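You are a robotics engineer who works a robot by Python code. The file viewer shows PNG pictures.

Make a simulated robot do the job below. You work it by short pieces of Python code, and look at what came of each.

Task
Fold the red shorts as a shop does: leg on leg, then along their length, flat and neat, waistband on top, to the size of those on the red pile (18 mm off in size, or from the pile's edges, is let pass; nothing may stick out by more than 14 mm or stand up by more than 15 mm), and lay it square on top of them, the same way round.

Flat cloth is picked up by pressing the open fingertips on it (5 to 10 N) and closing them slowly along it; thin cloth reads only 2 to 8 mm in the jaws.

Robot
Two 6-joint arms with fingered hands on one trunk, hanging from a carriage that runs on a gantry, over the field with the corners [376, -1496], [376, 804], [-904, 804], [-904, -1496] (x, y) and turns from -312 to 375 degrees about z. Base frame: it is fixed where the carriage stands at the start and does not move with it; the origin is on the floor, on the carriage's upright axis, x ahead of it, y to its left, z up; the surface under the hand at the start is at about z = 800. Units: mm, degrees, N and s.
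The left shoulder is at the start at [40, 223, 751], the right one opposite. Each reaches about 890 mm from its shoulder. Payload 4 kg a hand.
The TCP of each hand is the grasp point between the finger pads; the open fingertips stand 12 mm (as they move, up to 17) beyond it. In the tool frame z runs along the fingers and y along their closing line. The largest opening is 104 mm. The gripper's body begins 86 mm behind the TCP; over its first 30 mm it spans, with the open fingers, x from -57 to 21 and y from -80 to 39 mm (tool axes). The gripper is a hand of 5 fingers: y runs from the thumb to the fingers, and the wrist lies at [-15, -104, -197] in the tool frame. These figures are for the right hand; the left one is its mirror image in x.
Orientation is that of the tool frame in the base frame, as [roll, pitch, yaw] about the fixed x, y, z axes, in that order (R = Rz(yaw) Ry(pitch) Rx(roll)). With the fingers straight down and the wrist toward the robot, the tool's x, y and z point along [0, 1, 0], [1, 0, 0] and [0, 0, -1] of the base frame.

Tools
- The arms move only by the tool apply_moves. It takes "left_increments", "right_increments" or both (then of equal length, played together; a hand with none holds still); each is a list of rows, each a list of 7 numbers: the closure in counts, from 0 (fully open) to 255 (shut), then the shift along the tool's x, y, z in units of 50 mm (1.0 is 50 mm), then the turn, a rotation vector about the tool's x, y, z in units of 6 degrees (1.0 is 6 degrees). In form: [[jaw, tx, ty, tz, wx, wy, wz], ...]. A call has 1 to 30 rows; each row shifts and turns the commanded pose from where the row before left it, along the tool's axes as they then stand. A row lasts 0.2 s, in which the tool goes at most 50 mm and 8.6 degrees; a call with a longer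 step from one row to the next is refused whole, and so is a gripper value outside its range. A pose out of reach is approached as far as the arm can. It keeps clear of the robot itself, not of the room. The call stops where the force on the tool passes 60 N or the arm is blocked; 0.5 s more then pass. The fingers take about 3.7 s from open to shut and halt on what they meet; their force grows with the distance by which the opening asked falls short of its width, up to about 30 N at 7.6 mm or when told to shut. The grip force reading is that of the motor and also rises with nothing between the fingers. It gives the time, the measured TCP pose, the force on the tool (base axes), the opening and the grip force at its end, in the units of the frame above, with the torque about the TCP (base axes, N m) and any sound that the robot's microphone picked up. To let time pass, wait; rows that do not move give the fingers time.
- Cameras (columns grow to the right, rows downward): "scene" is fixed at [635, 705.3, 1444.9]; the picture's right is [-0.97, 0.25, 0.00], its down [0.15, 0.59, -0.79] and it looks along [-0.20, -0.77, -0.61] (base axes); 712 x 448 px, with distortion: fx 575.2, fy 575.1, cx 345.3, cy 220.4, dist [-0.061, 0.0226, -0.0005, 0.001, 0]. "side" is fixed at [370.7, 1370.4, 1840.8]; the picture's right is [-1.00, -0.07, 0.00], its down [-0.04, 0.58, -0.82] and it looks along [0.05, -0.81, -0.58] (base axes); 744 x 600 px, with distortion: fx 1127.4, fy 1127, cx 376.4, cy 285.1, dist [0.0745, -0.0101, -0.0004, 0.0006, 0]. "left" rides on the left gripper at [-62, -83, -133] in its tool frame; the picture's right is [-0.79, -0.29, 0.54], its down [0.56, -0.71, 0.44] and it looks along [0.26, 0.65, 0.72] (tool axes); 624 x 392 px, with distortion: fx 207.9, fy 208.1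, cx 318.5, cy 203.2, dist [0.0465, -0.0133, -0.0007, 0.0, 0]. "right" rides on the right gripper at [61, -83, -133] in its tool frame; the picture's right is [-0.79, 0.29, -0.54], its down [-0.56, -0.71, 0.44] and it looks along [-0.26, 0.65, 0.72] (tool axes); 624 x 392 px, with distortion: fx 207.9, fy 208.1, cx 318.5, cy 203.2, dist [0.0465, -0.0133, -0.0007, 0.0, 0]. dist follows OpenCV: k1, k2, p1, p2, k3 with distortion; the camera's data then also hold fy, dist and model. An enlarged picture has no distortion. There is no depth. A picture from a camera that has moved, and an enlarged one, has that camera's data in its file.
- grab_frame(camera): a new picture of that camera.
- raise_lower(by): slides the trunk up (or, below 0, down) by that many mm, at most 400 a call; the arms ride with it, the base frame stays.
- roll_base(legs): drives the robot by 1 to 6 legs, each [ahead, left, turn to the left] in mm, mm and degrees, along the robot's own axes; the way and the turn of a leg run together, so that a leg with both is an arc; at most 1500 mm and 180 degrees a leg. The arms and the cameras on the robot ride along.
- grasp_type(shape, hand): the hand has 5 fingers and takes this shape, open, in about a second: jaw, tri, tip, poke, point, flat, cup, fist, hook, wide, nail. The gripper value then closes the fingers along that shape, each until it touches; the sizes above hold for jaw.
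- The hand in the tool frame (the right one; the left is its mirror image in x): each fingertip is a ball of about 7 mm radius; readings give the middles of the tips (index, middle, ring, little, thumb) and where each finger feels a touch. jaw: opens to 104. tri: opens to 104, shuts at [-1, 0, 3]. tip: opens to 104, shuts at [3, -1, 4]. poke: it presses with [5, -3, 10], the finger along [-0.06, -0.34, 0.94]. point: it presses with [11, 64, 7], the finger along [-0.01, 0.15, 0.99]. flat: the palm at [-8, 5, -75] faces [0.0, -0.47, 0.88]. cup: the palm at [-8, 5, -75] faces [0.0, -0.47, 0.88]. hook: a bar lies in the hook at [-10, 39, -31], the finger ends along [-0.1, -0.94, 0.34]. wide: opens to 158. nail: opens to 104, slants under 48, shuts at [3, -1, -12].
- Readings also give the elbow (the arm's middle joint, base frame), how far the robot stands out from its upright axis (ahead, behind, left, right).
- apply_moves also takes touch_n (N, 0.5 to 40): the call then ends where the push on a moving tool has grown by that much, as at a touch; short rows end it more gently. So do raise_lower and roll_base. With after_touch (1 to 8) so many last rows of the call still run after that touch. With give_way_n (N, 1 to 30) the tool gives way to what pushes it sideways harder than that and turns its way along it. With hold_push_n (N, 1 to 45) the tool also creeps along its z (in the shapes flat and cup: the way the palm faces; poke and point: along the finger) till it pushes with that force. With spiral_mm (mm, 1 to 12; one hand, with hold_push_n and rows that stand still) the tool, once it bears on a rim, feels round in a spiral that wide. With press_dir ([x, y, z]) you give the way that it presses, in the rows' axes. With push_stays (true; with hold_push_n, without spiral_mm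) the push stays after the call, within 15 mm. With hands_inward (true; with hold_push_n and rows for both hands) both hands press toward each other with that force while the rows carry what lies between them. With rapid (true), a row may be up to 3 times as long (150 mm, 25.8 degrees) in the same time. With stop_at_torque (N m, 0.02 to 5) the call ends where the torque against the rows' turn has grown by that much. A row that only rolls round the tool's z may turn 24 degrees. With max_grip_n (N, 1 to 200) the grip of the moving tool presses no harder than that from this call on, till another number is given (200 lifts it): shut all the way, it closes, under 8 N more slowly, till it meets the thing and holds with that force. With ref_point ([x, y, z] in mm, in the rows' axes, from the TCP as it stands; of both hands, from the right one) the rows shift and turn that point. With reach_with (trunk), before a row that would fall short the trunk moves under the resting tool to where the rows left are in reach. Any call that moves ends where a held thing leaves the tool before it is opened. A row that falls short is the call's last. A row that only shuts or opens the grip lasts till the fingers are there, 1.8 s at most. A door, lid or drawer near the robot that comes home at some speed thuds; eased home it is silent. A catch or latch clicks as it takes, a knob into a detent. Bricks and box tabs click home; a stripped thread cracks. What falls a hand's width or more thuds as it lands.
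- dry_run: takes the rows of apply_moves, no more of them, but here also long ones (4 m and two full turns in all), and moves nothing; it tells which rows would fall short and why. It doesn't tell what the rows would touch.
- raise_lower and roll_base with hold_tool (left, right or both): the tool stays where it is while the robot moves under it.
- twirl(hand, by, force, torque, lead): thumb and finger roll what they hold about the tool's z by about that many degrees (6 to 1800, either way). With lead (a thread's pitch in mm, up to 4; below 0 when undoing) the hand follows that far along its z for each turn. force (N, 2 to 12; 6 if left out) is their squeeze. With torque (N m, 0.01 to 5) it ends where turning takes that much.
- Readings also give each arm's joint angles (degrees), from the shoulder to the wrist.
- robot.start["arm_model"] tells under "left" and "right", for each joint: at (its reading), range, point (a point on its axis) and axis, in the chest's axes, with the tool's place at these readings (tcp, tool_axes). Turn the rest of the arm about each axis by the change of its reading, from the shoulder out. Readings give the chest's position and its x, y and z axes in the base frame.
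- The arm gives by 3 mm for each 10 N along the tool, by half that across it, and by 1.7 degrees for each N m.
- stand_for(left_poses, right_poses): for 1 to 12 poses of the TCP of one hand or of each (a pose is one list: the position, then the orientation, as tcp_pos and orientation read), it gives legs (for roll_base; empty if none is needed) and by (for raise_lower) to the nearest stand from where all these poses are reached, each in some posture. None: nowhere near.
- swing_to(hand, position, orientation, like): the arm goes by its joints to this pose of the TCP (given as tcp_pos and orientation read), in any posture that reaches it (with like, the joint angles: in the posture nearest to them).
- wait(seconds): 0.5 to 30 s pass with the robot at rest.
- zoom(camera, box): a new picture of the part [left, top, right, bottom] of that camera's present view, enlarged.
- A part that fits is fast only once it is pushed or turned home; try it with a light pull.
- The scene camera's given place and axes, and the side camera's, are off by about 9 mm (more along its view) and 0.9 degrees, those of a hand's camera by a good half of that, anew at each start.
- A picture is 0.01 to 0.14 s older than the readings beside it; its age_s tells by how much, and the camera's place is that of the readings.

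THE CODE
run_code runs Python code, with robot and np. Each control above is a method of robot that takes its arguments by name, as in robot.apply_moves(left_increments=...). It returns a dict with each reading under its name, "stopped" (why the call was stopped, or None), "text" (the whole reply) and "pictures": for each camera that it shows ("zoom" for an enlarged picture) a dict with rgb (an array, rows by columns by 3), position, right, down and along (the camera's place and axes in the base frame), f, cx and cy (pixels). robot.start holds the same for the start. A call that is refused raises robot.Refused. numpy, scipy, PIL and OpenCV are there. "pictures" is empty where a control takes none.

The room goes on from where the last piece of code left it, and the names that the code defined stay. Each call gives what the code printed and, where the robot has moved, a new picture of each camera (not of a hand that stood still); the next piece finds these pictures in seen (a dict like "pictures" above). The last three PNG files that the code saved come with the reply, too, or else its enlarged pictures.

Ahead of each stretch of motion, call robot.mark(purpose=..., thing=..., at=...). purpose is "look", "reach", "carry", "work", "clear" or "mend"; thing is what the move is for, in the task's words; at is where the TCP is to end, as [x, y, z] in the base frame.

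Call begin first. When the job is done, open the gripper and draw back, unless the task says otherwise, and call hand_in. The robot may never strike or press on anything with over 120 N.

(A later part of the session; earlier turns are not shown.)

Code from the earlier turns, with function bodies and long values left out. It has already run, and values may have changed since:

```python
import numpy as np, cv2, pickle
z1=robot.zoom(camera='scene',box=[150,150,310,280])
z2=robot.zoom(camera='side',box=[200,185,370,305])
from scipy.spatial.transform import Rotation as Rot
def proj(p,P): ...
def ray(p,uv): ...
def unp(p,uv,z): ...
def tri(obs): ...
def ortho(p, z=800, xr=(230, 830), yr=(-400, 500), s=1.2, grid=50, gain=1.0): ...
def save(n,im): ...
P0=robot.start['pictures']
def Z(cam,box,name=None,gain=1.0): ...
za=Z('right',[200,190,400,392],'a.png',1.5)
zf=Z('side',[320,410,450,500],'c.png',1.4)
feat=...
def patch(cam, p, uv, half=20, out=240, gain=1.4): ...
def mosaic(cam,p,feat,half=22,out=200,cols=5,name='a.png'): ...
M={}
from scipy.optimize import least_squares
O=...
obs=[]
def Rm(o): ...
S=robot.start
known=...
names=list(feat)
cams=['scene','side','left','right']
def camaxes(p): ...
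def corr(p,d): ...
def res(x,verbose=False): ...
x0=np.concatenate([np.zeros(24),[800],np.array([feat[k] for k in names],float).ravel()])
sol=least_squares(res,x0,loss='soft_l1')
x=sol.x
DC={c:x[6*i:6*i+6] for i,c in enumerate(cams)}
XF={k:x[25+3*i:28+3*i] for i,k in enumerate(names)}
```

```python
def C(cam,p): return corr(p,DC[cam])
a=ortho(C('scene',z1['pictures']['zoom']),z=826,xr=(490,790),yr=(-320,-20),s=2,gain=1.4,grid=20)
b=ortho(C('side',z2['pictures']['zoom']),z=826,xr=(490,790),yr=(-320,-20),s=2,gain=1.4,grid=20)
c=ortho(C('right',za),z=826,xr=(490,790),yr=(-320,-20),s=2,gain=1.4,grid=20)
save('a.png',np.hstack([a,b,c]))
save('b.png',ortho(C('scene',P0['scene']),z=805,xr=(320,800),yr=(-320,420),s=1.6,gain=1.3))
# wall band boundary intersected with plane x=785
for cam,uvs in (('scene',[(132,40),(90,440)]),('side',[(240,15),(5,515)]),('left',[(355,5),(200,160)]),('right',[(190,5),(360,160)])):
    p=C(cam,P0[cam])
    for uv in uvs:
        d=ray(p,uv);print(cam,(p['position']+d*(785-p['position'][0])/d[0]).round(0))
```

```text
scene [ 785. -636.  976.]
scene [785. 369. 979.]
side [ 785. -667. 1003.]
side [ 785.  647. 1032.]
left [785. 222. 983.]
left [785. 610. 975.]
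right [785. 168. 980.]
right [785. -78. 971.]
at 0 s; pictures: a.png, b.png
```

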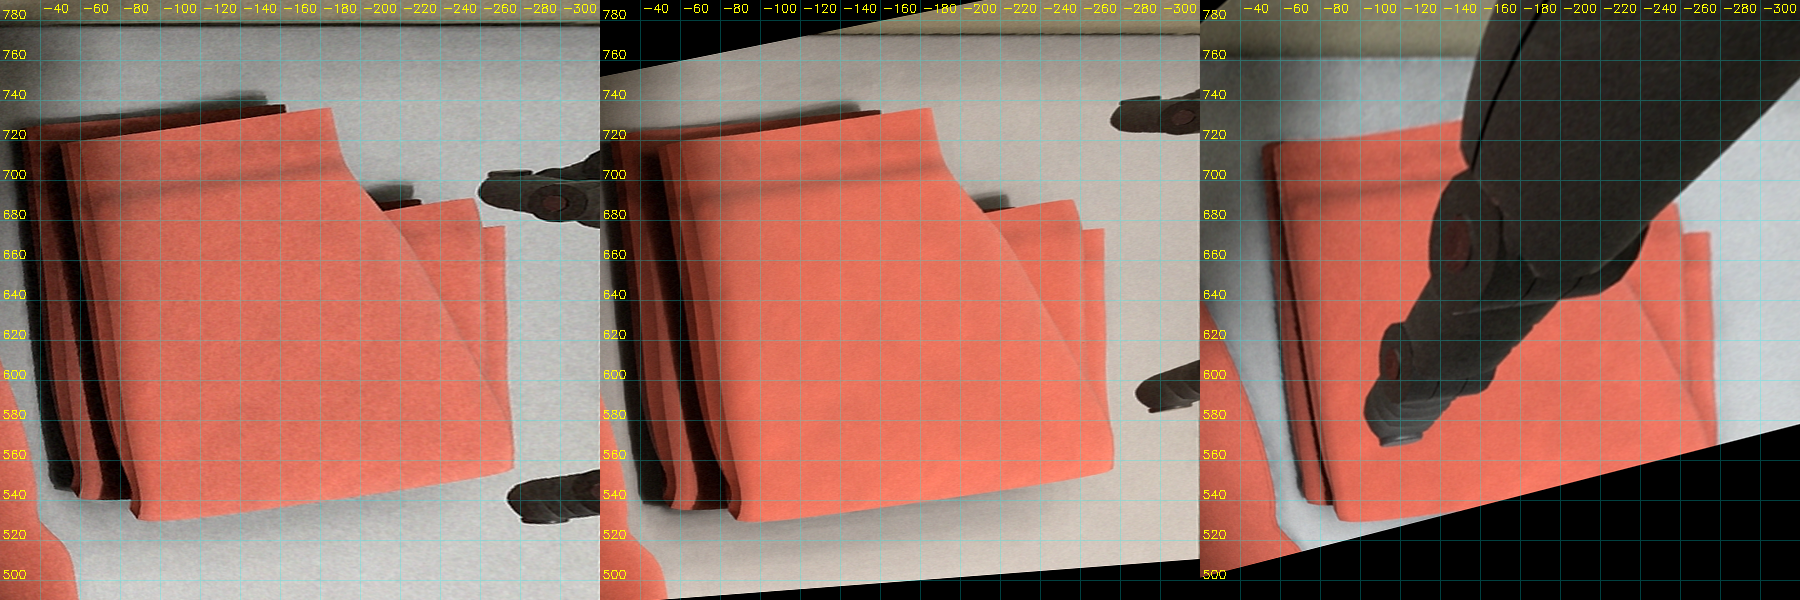

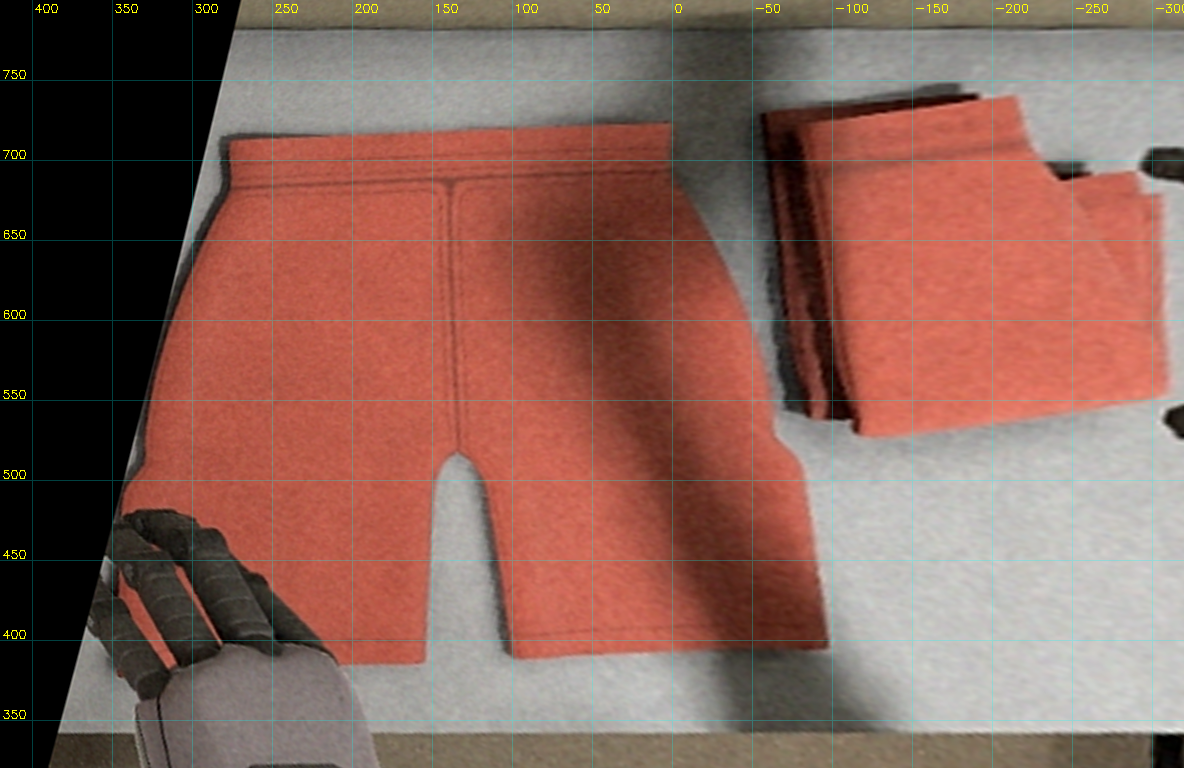

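```python
AM=S['arm_model']
def rotm(a,t):
    x,y,z=a;c,s=np.cos(t),np.sin(t);C_=1-c
    return np.array([[c+x*x*C_,x*y*C_-z*s,x*z*C_+y*s],[y*x*C_+z*s,c+y*y*C_,y*z*C_-x*s],[z*x*C_-y*s,z*y*C_+x*s,c+z*z*C_]])
MOD={}
for h in AM:
    m=AM[h];ax=np.array(m['axis'],float);n=np.linalg.norm(ax,axis=1);ax[n>0]/=n[n>0,None]
    T=np.array(m['tool_axes']).T;u,_,vt=np.linalg.svd(T)
    MOD[h]=dict(at=np.array(m['at']),pt=np.array(m['point'],float),ax=ax,tcp=np.array(m['tcp']),R=u@vt,rng=np.array(m['range']))
J=[0,1,3,4,5,6]
def fk(h,q):
    m=MOD[h];R=np.eye(3);t=np.zeros(3);pts=[];axs=[]
    for i in range(7):
        pts.append(R@m['pt'][i]+t);axs.append(R@m['ax'][i])
        if i==2: continue
        Ri=rotm(m['ax'][i],np.radians(q[i]-m['at'][i]));t=t+R@(m['pt'][i]-Ri@m['pt'][i]);R=R@Ri
    return R@m['tcp']+t,R@m['R'],np.array(pts),np.array(axs)
for h in MOD:
    p,R,pts,axs=fk(h,np.zeros(7));print(h,p.round(1),'\n',R.round(3),'\n',pts.round(1),'\n',axs.round(3))
sc,sd=C('scene',P0['scene']),C('side',P0['side'])
print('led',tri([(sc,(482,85)),(sd,(538,152))]))
print(robot.dry_run.__doc__, robot.stand_for.__doc__)
Z('side',[400,60,744,520],'a.png',1.6);Z('scene',[400,0,712,330],'b.png',1.8);Z('side',[290,220,560,440],'c.png',1.5)
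```

```text
left [   4.9  270.7 -873.4] 
 [[ 0.     0.799 -0.602]
 [ 1.    -0.     0.   ]
 [-0.    -0.602 -0.799]] 
 [[  40.   152.4    0. ]
 [  40.   223.     0. ]
 [  40.   223.  -103.3]
 [  70.2  223.1 -344.2]
 [  40.   223.1 -443. ]
 [  40.1  285.7 -653. ]
 [  40.1  285.6 -708. ]] 
 [[ 0. -1.  0.]
 [ 1.  0.  0.]
 [ 0.  0.  0.]
 [-0. -1. -0.]
 [-0. -0.  1.]
 [ 0. -1. -0.]
 [ 0. -0.  1.]]
right [   4.7 -270.5 -873.3] 
 [[ 0.     0.799 -0.602]
 [ 1.    -0.     0.   ]
 [ 0.    -0.602 -0.799]] 
 [[  40.  -152.3    0. ]
 [  40.  -223.     0. ]
 [  40.  -223.  -103.2]
 [  70.3 -222.9 -344.1]
 [  40.1 -223.  -443. ]
 [  40.  -285.5 -653. ]
 [  40.1 -285.5 -708. ]] 
 [[ 0. -1.  0.]
 [-1.  0. -0.]
 [ 0.  0.  0.]
 [ 0. -1. -0.]
 [ 0.  0. -1.]
 [-0. -1. -0.]
 [ 0.  0. -1.]]
led (array([ 254.00069093,    8.01580325, 1095.43011372]), [1.9, 1.9])
None None
at 0 s; pictures: a.png, b.png, c.png
```

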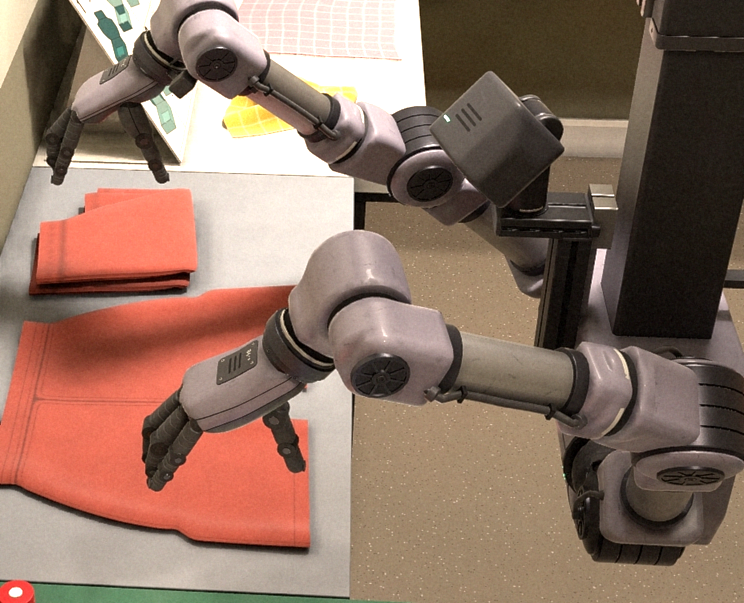

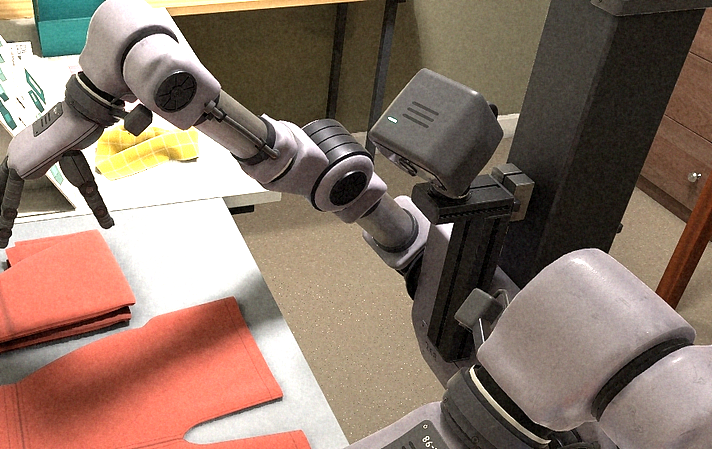

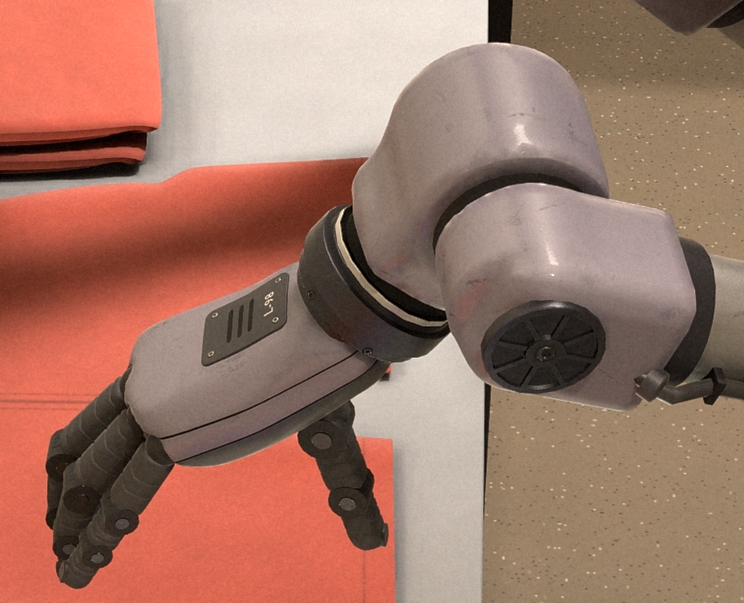

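```python
import time
def brot(a,t):
    K=np.array([[0,-a[2],a[1]],[a[2],0,-a[0]],[-a[1],a[0],0]])
    return np.eye(3)+np.sin(t)[:,None,None]*K+(1-np.cos(t))[:,None,None]*(K@K)
def bfk(h,Q):
    m=MOD[h];N=len(Q);R=np.tile(np.eye(3),(N,1,1));t=np.zeros((N,3));pts=[];axs=[]
    for i in range(7):
        pts.append(R@m['pt'][i]+t);axs.append(R@m['ax'][i])
        if i==2: continue
        Ri=brot(m['ax'][i],np.radians(Q[:,i]-m['at'][i]));t=t+np.einsum('nij,nj->ni',R,m['pt'][i]-Ri@m['pt'][i]);R=R@Ri
    return R@m['tcp']+t,R@m['R'],np.stack(pts,1),np.stack(axs,1)
def bik(h,P,Rt,Q,it=12,clip=True):
    Q=Q.copy();rng=MOD[h]['rng']
    for k in range(it+1):
        p,R,pts,axs=bfk(h,Q)
        e=np.concatenate([(P-p)/300,Rot.from_matrix(Rt@R.transpose(0,2,1)).as_rotvec()],1)
        Jm=np.concatenate([np.cross(axs[:,J],p[:,None]-pts[:,J])/300,axs[:,J]],2).transpose(0,2,1)
        if k==it: break
        dq=np.linalg.solve(Jm.transpose(0,2,1)@Jm+1e-3*np.eye(6),np.einsum('nij,ni->nj',Jm,e)[...,None])[...,0]
        dq*=np.minimum(1,0.5/np.maximum(np.abs(dq).max(1),1e-9))[:,None]
        Q[:,J]+=np.degrees(dq)
        if clip: Q=np.clip(Q,rng[:,0],rng[:,1])
    return Q,np.linalg.norm(e,axis=1)*300,np.linalg.svd(Jm,compute_uv=False)[:,-1]
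HS=np.array([[-15,-70,-150,42],[-18,-20,-100,42],[-18,22,-55,36],[3,-42,-65,24],[61,-83,-133,24],[-12,8,-12,24]],float)
def spheres(h,Q):
    p,R,pts,axs=bfk(h,Q);sh,el,f0,w,w2=pts[:,1],pts[:,3],pts[:,4],pts[:,5],pts[:,6]
    fe=f0+axs[:,4]*np.einsum('ni,ni->n',w-f0,axs[:,4])[:,None]
    L=[sh,sh*.67+el*.33,sh*.33+el*.67,el,f0,(f0+fe)/2,fe,w,w2];r=[70,55,48,62,48,40,56,54,44]
    for s_ in HS:
        v=s_[:3]*([-1,1,1] if h=='left' else 1);L.append(p+R@v);r.append(s_[3])
    return np.stack(L,1),np.array(r)
def Rz(d): return Rot.from_euler('z',d,degrees=True).as_matrix()
def tochest(B,P,R):
    Rb=Rot.from_euler('z',B[:,3:4],degrees=True).as_matrix()
    return np.einsum('nji,nj->ni',Rb,P-B[:,:3]),Rb.transpose(0,2,1)@R,Rb
BODY=np.array([[0,0,0,125],[0,90,0,95],[0,-90,0,95],[0,0,-100,100],[200,0,300,85],[110,0,200,50],[110,0,100,50],[0,0,200,85],[0,0,350,85]],float)
def evalpath(h,B,path,seeds):
    # returns per base x seed
    n=len(B);Bs=np.repeat(B,len(seeds),0);Q=np.tile(np.array(seeds,float),(n,1));rng=MOD[h]['rng']
    out=dict(Q=[],S=[]);lim=np.full(len(Q),99.);err=np.zeros(len(Q));sv=np.full(len(Q),9.);wall=np.full(len(Q),999.);body=wall.copy();tab=wall.copy();jump=err.copy()
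    for i,(P,R) in enumerate(path):
        Pc,Rc,Rb=tochest(Bs,P,R);Qn,e,s_=bik(h,Pc,Rc,Q,it=22 if i==0 else 6)
        if i: jump=np.maximum(jump,np.abs(Qn-Q).max(1))
        Q=Qn;err=np.maximum(err,e);sv=np.minimum(sv,s_)
        mg=np.minimum(Q-rng[:,0],rng[:,1]-Q);mg[:,3]=np.minimum(mg[:,3],Q[:,3]-15);lim=np.minimum(lim,mg[:,J].min(1))
        Sp,r=spheres(h,Q)
        body=np.minimum(body,(np.linalg.norm(Sp[:,3:,None]-BODY[None,None,:,:3],axis=-1)-r[3:,None]-BODY[:,3]).min((1,2)))
        Sw=np.einsum('nij,nkj->nki',Rb,Sp)+Bs[:,None,:3]
        wall=np.minimum(wall,(785-Sw[...,0]-r).min(1));tab=np.minimum(tab,(Sw[:,:9,2]-r[:9]-830).min(1))
        out['Q'].append(Q);out['S'].append(Sw)
    sh=(n,len(seeds))
    return dict(Q=np.stack(out['Q'],1).reshape(*sh,len(path),7),S=np.stack(out['S'],1).reshape(*sh,len(path),-1,3),r=r,**{k:v.reshape(sh) for k,v in dict(lim=lim,err=err,sv=sv,wall=wall,body=body,tab=tab,jump=jump).items()})
A0=1.56;U=Rz(A0)[:,0];V=Rz(A0)[:,1];C0=np.array([516.8,134.1,0])
def down(yaw): return Rm([180,0,yaw])
def foldpath(su,Rr,H,yaw0,yaw1,tilt=35,n=9,lean=0):
    out=[]
    for a in np.linspace(0,np.pi,n):
        f=a/np.pi;P=C0+U*su+V*Rr*np.cos(a)+[0,0,812+H*np.sin(a)]
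        R=Rot.from_rotvec(U*np.radians(tilt*f)).as_matrix()@Rot.from_rotvec(-V*np.radians(lean)).as_matrix()@down(yaw0+(yaw1-yaw0)*f)
        out.append((P,R))
    return out
seeds=[[a,b,0,70,c,d,e] for a,b in((20,20),) for c,d,e in((0,-50,0),(0,50,0),(110,60,100),(-110,60,100),(110,60,-100),(-110,60,-100),(110,-60,100),(-110,-60,100),(110,-60,-100),(-110,-60,-100))]
rs=np.random.default_rng(0);N=500
B=np.stack([rs.uniform(0,370,N),rs.uniform(-350,250,N),rs.uniform(1150,1460,N),rs.uniform(0,80,N)],1)
t0=time.time();E={}
for y in (180,0):
    E['R',y]=evalpath('right',B,foldpath(181,130,115,y+A0,y+A0),seeds)
    E['L',y]=evalpath('left',B,foldpath(-115,210,195,y+A0-4,y+A0+4),seeds)
print(time.time()-t0)
def score(e): return np.where(e['err']<3,np.minimum.reduce([e['lim']/10,e['sv']/0.15,e['wall']/15,e['body']/30,e['tab']/30,(60-e['jump'])/20]),-9)
for k,e in E.items(): print(k,(score(e).max(1)>0).sum(),score(e).max().round(2))
for yr in(180,0):
  for yl in(180,0):
    a,b=E['R',yr],E['L',yl];sa,sb=score(a),score(b);s_=np.minimum(sa.max(1),sb.max(1))
    for i in np.argsort(-s_)[:3]:
        ia,ib=sa[i].argmax(),sb[i].argmax()
        d=(np.linalg.norm(a['S'][i,ia][:,:,None]-b['S'][i,ib][:,None],axis=-1)-a['r'][:,None]-b['r']).min()
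        print(yr,yl,B[i].round(0),s_[i].round(2),'gap',d.round(0),'R',a['Q'][i,ia,0].round(0),a['Q'][i,ia,-1].round(0),'L',b['Q'][i,ib,0].round(0),b['Q'][i,ib,-1].round(0))
```

```text
6.340765714645386
('R', 180) 35 0.63
('L', 180) 0 -9.0
('R', 0) 0 -0.1
('L', 0) 0 -9.0
180 180 [ 236. -301. 1154.    4.] -9.0 gap 285.0 R [ 29. -23.   0.  74. -55. -99. -48.] [  23.    3.    0.   51. -164.  -98. -121.] L [-40.  77.   0. 144.  54. -92. 135.] [-66. 147.   0. 144.  55. -65. 172.]
180 180 [ 100.  175. 1407.   53.] -9.0 gap 290.0 R [  1.  30.   0.  80.  60. -57. -55.] [ -16.   49.    0.   38.  154.  -84. -123.] L [ -25.  -23.    0.   70. -115.  -43.   87.] [ -66.  -23.    0.  130. -164.    7.  172.]
180 180 [1.500e+01 2.150e+02 1.304e+03 1.000e+00] -9.0 gap 79.0 R [ 53. -16.   0.  31.  22. -75. -76.] [  51.   11.    0.   31.   72. -103. -104.] L [ -4. -23.   0.  88. -79. -85.  91.] [  56.  -23.    0.    2.  -52. -115.  172.]
180 0 [ 236. -301. 1154.    4.] -9.0 gap 253.0 R [ 29. -23.   0.  74. -55. -99. -48.] [  23.    3.    0.   51. -164.  -98. -121.] L [ -56.  113.    0.   74.  164.  -62. -145.] [  -8.  -23.    0.  144.  -60. -115. -138.]
180 0 [ 100.  175. 1407.   53.] -9.0 gap 290.0 R [  1.  30.   0.  80.  60. -57. -55.] [ -16.   49.    0.   38.  154.  -84. -123.] L [  10.  -23.    0.   61.  -13. -100. -126.] [ -63.  -23.    0.   52. -142.  -42. -105.]
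180 0 [1.500e+01 2.150e+02 1.304e+03 1.000e+00] -9.0 gap 150.0 R [ 53. -16.   0.  31.  22. -75. -76.] [  51.   11.    0.   31.   72. -103. -104.] L [   4.  -10.    0.  107.   29. -110.  -82.] [ 11. -23.   0.  58. -77. -97. -54.]
0 180 [ 236. -301. 1154.    4.] -9.0 gap 247.0 R [  60.  -23.    0.   30.  -39. -115.  164.] [  25.  -23.    0.   78.  -84. -115.  106.] L [-40.  77.   0. 144.  54. -92. 135.] [-66. 147.   0. 144.  55. -65. 172.]
0 180 [ 100.  175. 1407.   53.] -9.0 gap 235.0 R [ 27.   6.   0.  43. -19. -99. 139.] [-33.  53.   0.  90.  51. -59. 142.] L [ -25.  -23.    0.   70. -115.  -43.   87.] [ -66.  -23.    0.  130. -164.    7.  172.]
0 180 [1.500e+01 2.150e+02 1.304e+03 1.000e+00] -9.0 gap 82.0 R [ 66. -23.   0.   2. -46. -77. 140.] [170.  -9.   0.   2.  20. 115. 123.] L [ -4. -23.   0.  88. -79. -85.  91.] [  56.  -23.    0.    2.  -52. -115.  172.]
0 0 [ 236. -301. 1154.    4.] -9.0 gap 110.0 R [  60.  -23.    0.   30.  -39. -115.  164.] [  25.  -23.    0.   78.  -84. -115.  106.] L [ -56.  113.    0.   74.  164.  -62. -145.] [  -8.  -23.    0.  144.  -60. -115. -138.]
0 0 [ 100.  175. 1407.   53.] -9.0 gap 198.0 R [ 27.   6.   0.  43. -19. -99. 139.] [-33.  53.   0.  90.  51. -59. 142.] L [  10.  -23.    0.   61.  -13. -100. -126.] [ -63.  -23.    0.   52. -142.  -42. -105.]
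0 0 [1.500e+01 2.150e+02 1.304e+03 1.000e+00] -9.0 gap 84.0 R [ 66. -23.   0.   2. -46. -77. 140.] [170.  -9.   0.   2.  20. 115. 123.] L [   4.  -10.    0.  107.   29. -110.  -82.] [ 11. -23.   0.  58. -77. -97. -54.]
at 0 s; pictures: none, as the robot has not moved
```

```python
np.set_printoptions(suppress=True,linewidth=200)
N=1500
B=np.stack([rs.uniform(-150,370,N),rs.uniform(-500,600,N),rs.uniform(1050,1460,N),rs.uniform(-90,90,N)],1)
t0=time.time();E={}
for tilt in (25,):
  for y in (180,0):
    for h in('left','right'):
        E[h,'far',y]=evalpath(h,B,foldpath(181,130,115,y+A0,y+A0,tilt=tilt,n=7),seeds)
        E[h,'near',y]=evalpath(h,B,foldpath(-115,210,195,y+A0-4,y+A0+4,tilt=tilt,n=7),seeds)
print(time.time()-t0)
for k,e in E.items():
    s_=score(e).max(1);print(k,(s_>0).sum(),s_.max().round(2),B[s_.argmax()].round(0))
for hf,hn in(('right','left'),('left','right')):
 for yr in(180,0):
  for yl in(180,0):
    a,b=E[hf,'far',yr],E[hn,'near',yl];sa,sb=score(a),score(b);s_=np.minimum(sa.max(1),sb.max(1))
    for i in np.argsort(-s_)[:3]:
        if s_[i]<-3: continue
        ia,ib=sa[i].argmax(),sb[i].argmax()
        d=(np.linalg.norm(a['S'][i,ia][:,:,None]-b['S'][i,ib][:,None],axis=-1)-a['r'][:,None]-b['r']).min()
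        print(hf,yr,yl,B[i].round(0),s_[i].round(2),'gap',d.round(0),'far',a['Q'][i,ia,0].round(0),a['Q'][i,ia,-1].round(0),'near',b['Q'][i,ib,0].round(0),b['Q'][i,ib,-1].round(0))
```

```text
31.955589294433594
('left', 'far', 180) 0 -0.32 [ 180. -248. 1373.   -0.]
('left', 'near', 180) 3 0.37 [-111. -351. 1336.   -7.]
('right', 'far', 180) 42 0.66 [ 191. -198. 1293.   47.]
('right', 'near', 180) 19 0.79 [ -34.  136. 1431.   17.]
('left', 'far', 0) 32 1.01 [ -25.  114. 1253.  -44.]
('left', 'near', 0) 4 0.51 [  39.  328. 1446.  -59.]
('right', 'far', 0) 1 0.0 [ -34.  427. 1304.   38.]
('right', 'near', 0) 0 -9.0 [ 358.  -23. 1413.  -40.]
at 0 s; pictures: none, as the robot has not moved
```

```python
def foldpath2(su,Rr,Hf,D,yaw0,yaw1,tilt=30,lean=0):
    # path relative to the first stand (second half shifted by +D)
    a1=np.arccos(min(D/2/Rr,1));out=[]
    for k,a in enumerate([0,a1/2,a1,np.pi-a1/2,np.pi]):
        f=[0,.2,.5,.8,1][k]
        P=C0+U*su+V*(Rr*np.cos(a)+(D if k>2 else 0))+[0,0,812+Hf*Rr*np.sin(a)]
        R=Rot.from_rotvec(U*np.radians(tilt*f)).as_matrix()@Rot.from_rotvec(-V*np.radians(lean)).as_matrix()@down(yaw0+(yaw1-yaw0)*f)
        out.append((P,R))
    return out
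seeds2=seeds+[[0,120,0,70,c,d,e] for c,d,e in((0,-50,0),(0,50,160),(0,50,-160),(110,60,100),(-110,60,100),(110,-60,-100),(-110,-60,-100))]
N=1300
B=np.stack([rs.uniform(-150,370,N),rs.uniform(-300,600,N),rs.uniform(1000,1460,N),rs.uniform(-70,70,N)],1)
t0=time.time();E={};D=190
for y in (180,0):
    for h in('left','right'):
        E[h,'far',y]=evalpath(h,B,foldpath2(181,130,.92,D,y+A0,y+A0),seeds2)
        E[h,'near',y]=evalpath(h,B,foldpath2(-115,210,.95,D,y+A0-4,y+A0+4),seeds2)
print(time.time()-t0)
def report(E,B):
  for k,e in E.items():
    s_=score(e).max(1);print(k,(s_>0).sum(),s_.max().round(2),B[s_.argmax()].round(0))
  for hf,hn in(('right','left'),('left','right')):
   for yr in(180,0):
    for yl in(180,0):
      if (hf,'far',yr) not in E or (hn,'near',yl) not in E: continue
      a,b=E[hf,'far',yr],E[hn,'near',yl];sa,sb=score(a),score(b);s_=np.minimum(sa.max(1),sb.max(1))
      for i in np.argsort(-s_)[:4]:
        if s_[i]<-1: continue
        ia,ib=sa[i].argmax(),sb[i].argmax()
        d=(np.linalg.norm(a['S'][i,ia][:,:,None]-b['S'][i,ib][:,None],axis=-1)-a['r'][:,None]-b['r']).min()
        print(hf,yr,yl,B[i].round(0),sa[i,ia].round(2),sb[i,ib].round(2),'gap',d.round(0),'far',a['Q'][i,ia,0].round(0),a['Q'][i,ia,-1].round(0),'near',b['Q'][i,ib,0].round(0),b['Q'][i,ib,-1].round(0))
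report(E,B)
```

```text
37.37680768966675
('left', 'far', 180) 33 0.01 [ 250.   45. 1434.  -10.]
('left', 'near', 180) 5 0.36 [ -15.  -17. 1423.  -19.]
('right', 'far', 180) 125 0.99 [ 140. -143. 1302.   69.]
('right', 'near', 180) 43 1.19 [-130.  179. 1376.   30.]
('left', 'far', 0) 108 1.32 [ 250.   45. 1434.  -10.]
('left', 'near', 0) 22 1.1 [ -80.  353. 1430.  -44.]
('right', 'far', 0) 48 0.27 [ -38.  527. 1118.   11.]
('right', 'near', 0) 4 0.81 [ 100.  573. 1450.   14.]
at 0 s; pictures: none, as the robot has not moved
```

```python
def evalpathN(h,B,path,seeds):
    k=len(seeds)
    return evalpath(h,B,[(np.repeat(P,k,0),np.repeat(R,k,0)) for P,R in path],seeds)
def RV(ax,deg): return Rot.from_rotvec(np.radians(np.atleast_1d(deg))[:,None]*np.asarray(ax)).as_matrix()
def foldN(su,Rr,Hf,D,yaw,dy,lean,tilt=30):
    a1=np.arccos(np.minimum(D/2/Rr,1));out=[]
    for k,a in enumerate([0*a1,a1/2,a1,np.pi-a1/2,np.pi+0*a1]):
        f=[0,.2,.5,.8,1][k]
        P=C0+U*su+V*(Rr*np.cos(a)+(D if k>2 else 0))[:,None]+np.array([0,0,1])*(812+Hf*Rr*np.sin(a))[:,None]
        R=RV(U,tilt*f+0*D)@RV(-V,lean)@RV([0,0,1],dy)@down(yaw+A0)
        out.append((P,R))
    return out
def cem(hf,yf,yn,mu,sd,it=6,N=160,seedsf=seeds,seedsn=seeds):
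    hn='left' if hf=='right' else 'right'
    lo=np.array([-200,-600,900,-100,120,-15,-15,-15,-15]);hi=np.array([365,620,1455,100,220,15,15,15,15]);mu=np.array(mu,float);sd=np.array(sd,float);best=None
    for t in range(it):
        X=np.clip(mu+sd*rs.standard_normal((N,9)),lo,hi)
        if best is not None: X[0]=best[1]
        a=evalpathN(hf,X[:,:4],foldN(181,130,.92,X[:,4],yf,X[:,5],X[:,6]),seedsf)
        b=evalpathN(hn,X[:,:4],foldN(-115,210,.95,X[:,4],yn,X[:,7],X[:,8]),seedsn)
        f=lambda e: np.minimum.reduce([e['lim']/8,e['sv']/0.12,e['wall']/12,e['body']/25,e['tab']/25,(70-e['jump'])/20])-e['err']/10
        sa,sb=f(a),f(b);ia,ib=sa.argmax(1),sb.argmax(1);n=np.arange(N)
        gap=(np.linalg.norm(a['S'][n,ia][:,:,:,None]-b['S'][n,ib][:,:,None],axis=-1)-a['r'][:,None]-b['r']).min((1,2,3))
        s_=np.minimum.reduce([sa.max(1),sb.max(1),gap/25,np.full(N,1.3)])-0.0004*(X[:,5:]**2).sum(1)
        o=np.argsort(-s_);el=X[o[:N//8]];mu=el.mean(0);sd=el.std(0)*1.15+1e-3;i=o[0]
        best=(s_[i],X[i].copy(),a['Q'][i,ia[i]],b['Q'][i,ib[i]],gap[i],{k:(round(float(a[k][i,ia[i]]),2),round(float(b[k][i,ib[i]]),2)) for k in('lim','sv','wall','body','tab','jump','err')})
    print(hf,yf,yn,best[0].round(2),best[1].round(0),'gap',best[4].round(0),best[5]);print(np.hstack([best[2],best[3]]).round(0))
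    return best
t0=time.time();sd0=[130,150,100,22,30,10,10,10,10]
b1=cem('right',180,180,[280,-200,1300,65,190,0,0,0,0],sd0,it=8)
b2=cem('right',180,0,[100,0,1350,20,190,0,0,0,0],sd0,it=8)
b3=cem('left',0,180,[50,200,1350,-15,190,0,0,0,0],sd0,it=8)
b4=cem('left',0,0,[280,500,1350,-60,190,0,0,0,0],sd0,it=8)
print(time.time()-t0)
```

```text
right 180 180 0.06 [ 359. -321. 1378.   68.  217.  -10.    1.    3.    1.] gap 92.0 {'lim': (0.85, 1.2), 'sv': (0.05, 0.16), 'wall': (32.64, 291.24), 'body': (145.22, 74.99), 'tab': (34.4, 34.57), 'jump': (30.89, 36.35), 'err': (0.0, 0.0)}
[[  46.  -14.    0.   16.  -14.  -26.    4.   27.    2.    0.   58.  163.   52. -147.]
 [  33.  -15.    0.   47.   -9.  -38.   -5.   18.   -0.    0.   88.  161.   67. -152.]
 [  23.  -15.    0.   66.   -3.  -39.  -12.    4.  -10.    0.  115.  151.   69. -159.]
 [  17.  -13.    0.   67.   10.  -26.  -22.  -16.  -20.    0.  115.  137.   40. -151.]
 [  17.  -10.    0.   61.   31.  -16.  -40.  -18.  -21.    0.   98.  103.   25. -115.]]
right 180 0 0.08 [ 346. -114. 1450.   39.  218.    0.    4.   10.   11.] gap 157.0 {'lim': (4.47, 3.97), 'sv': (0.17, 0.32), 'wall': (2.44, 335.98), 'body': (128.72, 179.34), 'tab': (4.48, 88.69), 'jump': (31.23, 33.08), 'err': (0.0, 0.0)}
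[[  24.  -15.    0.   34. -160.   32.  114.    3.   27.    0.   54. -115.   86.   31.]
 [  15.  -15.    0.   51. -154.   39.  110.   -9.   34.    0.   87. -111.   87.   51.]
 [   8.  -14.    0.   62. -141.   40.  100.  -19.   36.    0.  117. -119.   87.   72.]
 [   7.  -12.    0.   51. -110.   34.   70.  -30.   15.    0.  119. -148.   82.   61.]
 [  11.  -12.    0.   34.  -81.   35.   41.  -33.    4.    0.  103. -160.   64.   49.]]
left 0 180 -0.04 [ 171.  353. 1445.  -21.  220.   14.    5.   -4.    3.] gap 41.0 {'lim': (1.66, 0.49), 'sv': (0.12, 0.27), 'wall': (34.23, 327.47), 'body': (122.35, 80.69), 'tab': (90.54, 4.42), 'jump': (25.67, 37.07), 'err': (0.0, 0.0)}
[[  16.  -10.    0.   64.   22.  -54.  -64.  -18.  -20.    0.   83. -164.   77.   61.]
 [  15.  -14.    0.   69.   10.  -61.  -58.  -20.  -19.    0.  102. -157.   96.   66.]
 [  19.  -19.    0.   68.   -5.  -67.  -53.  -12.   -3.    0.  106. -131.  106.   81.]
 [  25.  -21.    0.   49.  -17.  -60.  -45.   -5.    9.    0.   80. -113.   98.   67.]
 [  35.  -21.    0.   24.  -24.  -49.  -34.    6.   10.    0.   43. -111.   94.   43.]]
left 0 0 -4.96 [ 365.  620. 1455.  -59.  211.   -5.   -7.  -15.   -4.] gap 118.0 {'lim': (-12.01, 0.0), 'sv': (0.05, 0.26), 'wall': (-13.92, 273.36), 'body': (133.2, 66.73), 'tab': (87.25, 86.93), 'jump': (45.87, 35.38), 'err': (10.22, 48.37)}
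[[   7.  -10.    0.   72.   21.  -53.  -42.  -31.  -23.    0.  103.  122.   47. -123.]
 [   9.  -13.    0.   77.   12.  -63.  -35.  -32.  -23.    0.  123.  134.   62. -147.]
 [  16.  -16.    0.   73.    3.  -74.  -29.  -11.  -14.    0.  126.  146.   97. -153.]
 [  28.  -15.    0.   49.   -0.  -69.  -24.    5.    2.    0.   97.  164.   97. -142.]
 [  49.  -14.    0.    3.    2.  -48.  -20.   15.    4.    0.   65.  164.   81. -140.]]
20.988773345947266
at 0 s; pictures: none, as the robot has not moved
```

```python
def foldM(su,Rr,Hf,D,yaw,p):
    # p: dy0,dy1,lean0,leanm,lean1,tiltm,tilt1
    a1=np.arccos(np.minimum(D/2/Rr,1));out=[]
    dy=[p[:,0],.75*p[:,0]+.25*p[:,1],.5*(p[:,0]+p[:,1]),.25*p[:,0]+.75*p[:,1],p[:,1]]
    le=[p[:,2],.5*(p[:,2]+p[:,3]),p[:,3],.5*(p[:,3]+p[:,4]),p[:,4]]
    ti=[0*D,.5*p[:,5],p[:,5],.5*(p[:,5]+p[:,6]),p[:,6]]
    for k,a in enumerate([0*a1,a1/2,a1,np.pi-a1/2,np.pi+0*a1]):
        P=C0+U*su+V*(Rr*np.cos(a)+(D if k>2 else 0))[:,None]+np.array([0,0,1])*(812+Hf*Rr*np.sin(a))[:,None]
        out.append((P,RV(U,ti[k])@RV(-V,le[k])@RV([0,0,1],dy[k])@down(yaw+A0)))
    return out
lo=np.array([-250,-600,900,-100,140]+[-20,-25,-12,-25,-15,-20,20]*2,float);hi=np.array([365,620,1455,100,230]+[20,25,12,25,15,40,38]*2,float)
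pen=np.array([0]*5+[1,.6,2,.3,1,.0,0]*2)
def fsc(e): return np.minimum.reduce([e['lim']/7,e['sv']/0.12,e['wall']/12,e['body']/25,(e['tab']+20)/25,(70-e['jump'])/20])-e['err']/10
def objective(hf,yf,yn,X,sf,sn):
    hn='left' if hf=='right' else 'right';N=len(X)
    a=evalpathN(hf,X[:,:4],foldM(181,130,.92,X[:,4],yf,X[:,5:12]),sf);b=evalpathN(hn,X[:,:4],foldM(-115,210,.95,X[:,4],yn,X[:,12:19]),sn)
    sa,sb=fsc(a),fsc(b);ia,ib=sa.argmax(1),sb.argmax(1);n=np.arange(N)
    gap=(np.linalg.norm(a['S'][n,ia][:,:,:,None]-b['S'][n,ib][:,:,None],axis=-1)-a['r'][:,None]-b['r']).min((1,2,3))
    terms=np.stack([sa.max(1),sb.max(1),gap/25],1)
    s_=np.minimum(terms.min(1),1.2)+0.2*np.minimum(terms,1.2).mean(1)-0.00025*(pen*X**2).sum(1)
    return s_,a,b,ia,ib,gap
def local(hf,yf,yn,x,qf,qn,it=28,N=130):
    sd=np.array([50,60,50,10,12]+[6]*14,float);mu=x.copy();Cv=np.diag(sd**2)
    for t in range(it):
        X=np.clip(rs.multivariate_normal(mu,Cv,N),lo,hi);X[0]=x
        s_,a,b,ia,ib,gap=objective(hf,yf,yn,X,[qf],[qn]);o=np.argsort(-s_);i=o[0];el=X[o[:N//6]]
        d=el-mu;Cv=.6*Cv+.4*d.T@d/len(el)*1.15;mu=el.mean(0);x=X[i].copy();qf=a['Q'][i,0,0];qn=b['Q'][i,0,0]
    return (s_[i],hf,yf,yn,x,a['Q'][i,0],b['Q'][i,0],gap[i],{k:(round(float(a[k][i,0]),2),round(float(b[k][i,0]),2)) for k in('lim','sv','wall','body','tab','jump','err')})
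def show(r): print(round(r[0],2),r[1:4],r[4].round(0),'gap',r[7].round(0),r[8]);print(np.hstack([r[5],r[6]]).round(0))
t0=time.time();RES=[]
for hf,yf,yn,hr in(('right',180,180,(20,100)),('right',180,0,(-10,70)),('left',0,180,(-60,10)),('left',0,0,(-90,-10))):
    X=rs.uniform(lo,hi,(700,19));X[:,3]=rs.uniform(*hr,700);X[:,5:]=X[:,5:]*.4+np.array([0,0,0,0,0,6,17]*2);X[:,2]=rs.uniform(1100,1455,700);X[:,0]=rs.uniform(-50,365,700)
    s_,a,b,ia,ib,gap=objective(hf,yf,yn,X,seeds,seeds)
    for i in np.argsort(-s_)[:4]:
        RES.append(local(hf,yf,yn,X[i],a['Q'][i,ia[i],0],b['Q'][i,ib[i],0]))
print(time.time()-t0)
RES.sort(key=lambda r:-r[0])
for r in RES[:9]: show(r)
```

```text
48.583383083343506
1.4 ('right', 180, 180) [ 365. -323. 1361.   69.  216.    0.   -1.    2.   -1.    0.    1.   29.    7.   -6.   -4.    4.    6.   31.   22.] gap 111.0 {'lim': (9.41, 8.94), 'sv': (0.16, 0.28), 'wall': (14.8, 282.45), 'body': (154.12, 106.74), 'tab': (36.35, 50.93), 'jump': (25.4, 34.09), 'err': (0.0, 0.0)}
[[  41.  -13.    0.   32.   -2.  -38.  -17.   29.   -1.    0.   60.  154.   59. -144.]
 [  36.  -13.    0.   48.   -1.  -49.  -18.   13.   -3.    0.   94.  154.   59. -151.]
 [  32.  -14.    0.   62.    1.  -59.  -18.   -5.  -11.    0.  118.  151.   46. -158.]
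 [  21.  -12.    0.   70.   10.  -43.  -27.  -17.  -14.    0.  117.  152.   36. -160.]
 [  15.   -9.    0.   68.   36.  -24.  -49.  -18.  -10.    0.  103.  151.   27. -154.]]
1.4 ('right', 180, 180) [ 364. -336. 1346.   71.  227.   -1.   -5.    1.    1.    0.   -6.   24.    4.   -1.   -6.    7.    6.   32.   25.] gap 105.0 {'lim': (9.57, 8.41), 'sv': (0.18, 0.27), 'wall': (23.15, 282.19), 'body': (159.69, 107.09), 'tab': (49.31, 45.01), 'jump': (19.54, 35.07), 'err': (0.0, 0.0)}
[[  42.  -12.    0.   35.   -1.  -41.  -14.   33.   -3.    0.   56.  154.   58. -148.]
 [  41.  -13.    0.   43.   -4.  -51.  -12.   17.   -4.    0.   91.  155.   59. -153.]
 [  39.  -13.    0.   52.   -6.  -61.  -11.   -1.   -9.    0.  115.  156.   46. -158.]
 [  26.  -12.    0.   64.    0.  -46.  -16.  -14.  -14.    0.  115.  152.   36. -159.]
 [  19.  -10.    0.   65.   16.  -27.  -27.  -15.  -13.    0.  102.  145.   27. -148.]]
1.39 ('right', 180, 180) [ 365. -269. 1417.   66.  195.   -2.   -2.    1.    0.    2.   22.   22.    6.   -6.   -3.   12.    8.   33.   20.] gap 126.0 {'lim': (9.25, 8.63), 'sv': (0.17, 0.18), 'wall': (19.74, 285.8), 'body': (138.28, 103.7), 'tab': (54.03, 53.62), 'jump': (27.48, 33.81), 'err': (0.0, 0.0)}
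[[  34.  -14.    0.   33.   -2.  -33.  -18.   19.   -0.    0.   65.  154.   55. -140.]
 [  21.  -14.    0.   61.    7.  -38.  -27.    1.   -1.    0.   99.  155.   52. -144.]
 [  11.  -12.    0.   79.   19.  -38.  -36.  -19.   -7.    0.  120.  153.   32. -148.]
 [   8.  -11.    0.   77.   23.  -33.  -41.  -30.  -14.    0.  116.  148.   23. -150.]
 [   9.  -10.    0.   69.   29.  -26.  -47.  -27.  -13.    0.  100.  136.   18. -138.]]
1.38 ('right', 180, 0) [ 301.  -50. 1454.   32.  227.   -3.   -3.    4.    3.    0.    8.   22.    3.   11.   -0.    4.   11.   -7.   20.] gap 155.0 {'lim': (9.05, 8.77), 'sv': (0.17, 0.38), 'wall': (15.54, 327.53), 'body': (137.93, 163.43), 'tab': (21.76, 91.28), 'jump': (25.35, 27.93), 'err': (0.0, 0.0)}
[[  22.  -14.    0.   36. -155.   36.  107.   -1.   23.    0.   64. -126.   90.   46.]
 [  16.  -14.    0.   50. -152.   43.  106.   -8.   29.    0.   86. -115.   97.   61.]
 [  11.  -13.    0.   61. -148.   48.  105.  -15.   28.    0.  106. -109.   98.   76.]
 [  11.  -10.    0.   50. -127.   42.   87.  -26.   12.    0.  112. -137.   88.   68.]
 [  15.   -9.    0.   33. -102.   39.   62.  -32.   -0.    0.  101. -155.   66.   55.]]
1.36 ('left', 0, 180) [ 209.  451. 1454.  -34.  230.    2.    2.   -0.   -2.   -1.    9.   20.  -12.   -3.    6.   12.    6.   13.   23.] gap 112.0 {'lim': (8.41, 9.01), 'sv': (0.19, 0.2), 'wall': (21.02, 333.49), 'body': (149.64, 115.4), 'tab': (91.3, 34.2), 'jump': (18.4, 41.84), 'err': (0.0, 0.0)}
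[[  15.   -7.    0.   63.   26.  -57.  -62.  -17.  -12.    0.   83. -155.   80.   55.]
 [  16.   -9.    0.   68.   18.  -64.  -56.  -17.   -8.    0.   99. -145.   97.   60.]
 [  18.  -12.    0.   69.   11.  -71.  -52.   -9.    4.    0.  101. -124.  105.   69.]
 [  24.  -14.    0.   55.    5.  -65.  -49.    2.   10.    0.   74. -119.  103.   55.]
 [  31.  -15.    0.   37.   -0.  -57.  -46.   17.   10.    0.   32. -125.   96.   32.]]
1.36 ('right', 180, 0) [ 295.  -68. 1449.   33.  213.   -3.   -6.    4.    1.    2.   18.   25.   -1.   15.    1.    1.   10.    3.   20.] gap 152.0 {'lim': (8.95, 9.98), 'sv': (0.15, 0.37), 'wall': (16.94, 325.3), 'body': (145.75, 163.17), 'tab': (14.62, 91.57), 'jump': (21.9, 27.13), 'err': (0.0, 0.0)}
[[  26.  -14.    0.   31. -154.   33.  107.    3.   23.    0.   61. -129.   93.   41.]
 [  17.  -13.    0.   47. -143.   40.  102.   -6.   28.    0.   88. -120.   99.   61.]
 [  11.  -10.    0.   57. -130.   45.   96.  -12.   25.    0.  111. -120.  103.   81.]
 [  10.   -9.    0.   49. -116.   40.   81.  -26.    9.    0.  115. -144.   90.   70.]
 [  14.   -9.    0.   34.  -95.   37.   59.  -31.   -0.    0.  101. -154.   65.   57.]]
1.34 ('left', 0, 180) [ 240.  420. 1455.  -35.  230.    3.   -2.   -2.    1.   -0.    9.   22.   -9.   -1.   10.   16.    2.   11.   21.] gap 104.0 {'lim': (8.43, 8.89), 'sv': (0.3, 0.27), 'wall': (16.06, 318.31), 'body': (136.85, 105.4), 'tab': (90.83, 39.26), 'jump': (15.72, 38.15), 'err': (0.0, 0.0)}
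[[   7.   -5.    0.   74.   27.  -61.  -59.  -24.  -14.    0.   87. -155.   78.   46.]
 [   7.   -8.    0.   80.   18.  -67.  -56.  -26.  -12.    0.  105. -148.   95.   51.]
 [   9.  -12.    0.   82.   10.  -73.  -54.  -17.    1.    0.  109. -129.  104.   63.]
 [  15.  -14.    0.   69.    3.  -70.  -53.   -5.    8.    0.   83. -124.  104.   54.]
 [  21.  -15.    0.   53.   -2.  -66.  -50.   10.    8.    0.   45. -130.   99.   37.]]
1.34 ('left', 0, 180) [ 208.  440. 1454.  -35.  222.    4.    1.    2.   -2.   -0.   18.   24.  -10.  -11.    9.   12.    4.   15.   21.] gap 102.0 {'lim': (8.59, 8.78), 'sv': (0.17, 0.23), 'wall': (19.81, 329.23), 'body': (147.87, 108.67), 'tab': (91.56, 37.65), 'jump': (18.07, 37.78), 'err': (0.0, 0.0)}
[[  12.   -6.    0.   68.   25.  -56.  -60.  -18.  -13.    0.   83. -155.   79.   50.]
 [  15.  -10.    0.   70.   12.  -66.  -53.  -18.  -10.    0.   99. -145.   96.   59.]
 [  21.  -14.    0.   66.    2.  -75.  -47.   -9.    3.    0.  101. -123.  104.   71.]
 [  26.  -14.    0.   52.   -1.  -68.  -46.    1.    9.    0.   75. -119.  101.   60.]
 [  32.  -14.    0.   34.   -3.  -58.  -44.   15.    9.    0.   37. -125.   94.   42.]]
1.33 ('left', 0, 180) [ 256.  429. 1455.  -38.  229.   -3.    6.    1.    0.   -3.   -7.   21.  -12.   -5.    9.   15.    5.    5.   23.] gap 122.0 {'lim': (8.52, 9.49), 'sv': (0.35, 0.26), 'wall': (21.72, 331.96), 'body': (136.94, 109.44), 'tab': (91.68, 30.78), 'jump': (18.27, 42.75), 'err': (0.0, 0.0)}
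[[   3.   -5.    0.   79.   27.  -61.  -63.  -25.  -13.    0.   88. -155.   79.   46.]
 [   1.   -5.    0.   86.   29.  -63.  -60.  -27.  -12.    0.  107. -151.   95.   51.]
 [  -0.   -5.    0.   91.   30.  -64.  -57.  -19.    1.    0.  114. -134.  105.   63.]
 [   7.  -11.    0.   79.   12.  -66.  -49.   -6.    9.    0.   84. -123.  103.   56.]
 [  16.  -14.    0.   61.   -3.  -65.  -39.   11.    9.    0.   42. -127.   99.   36.]]
at 0 s; pictures: none, as the robot has not moved
```

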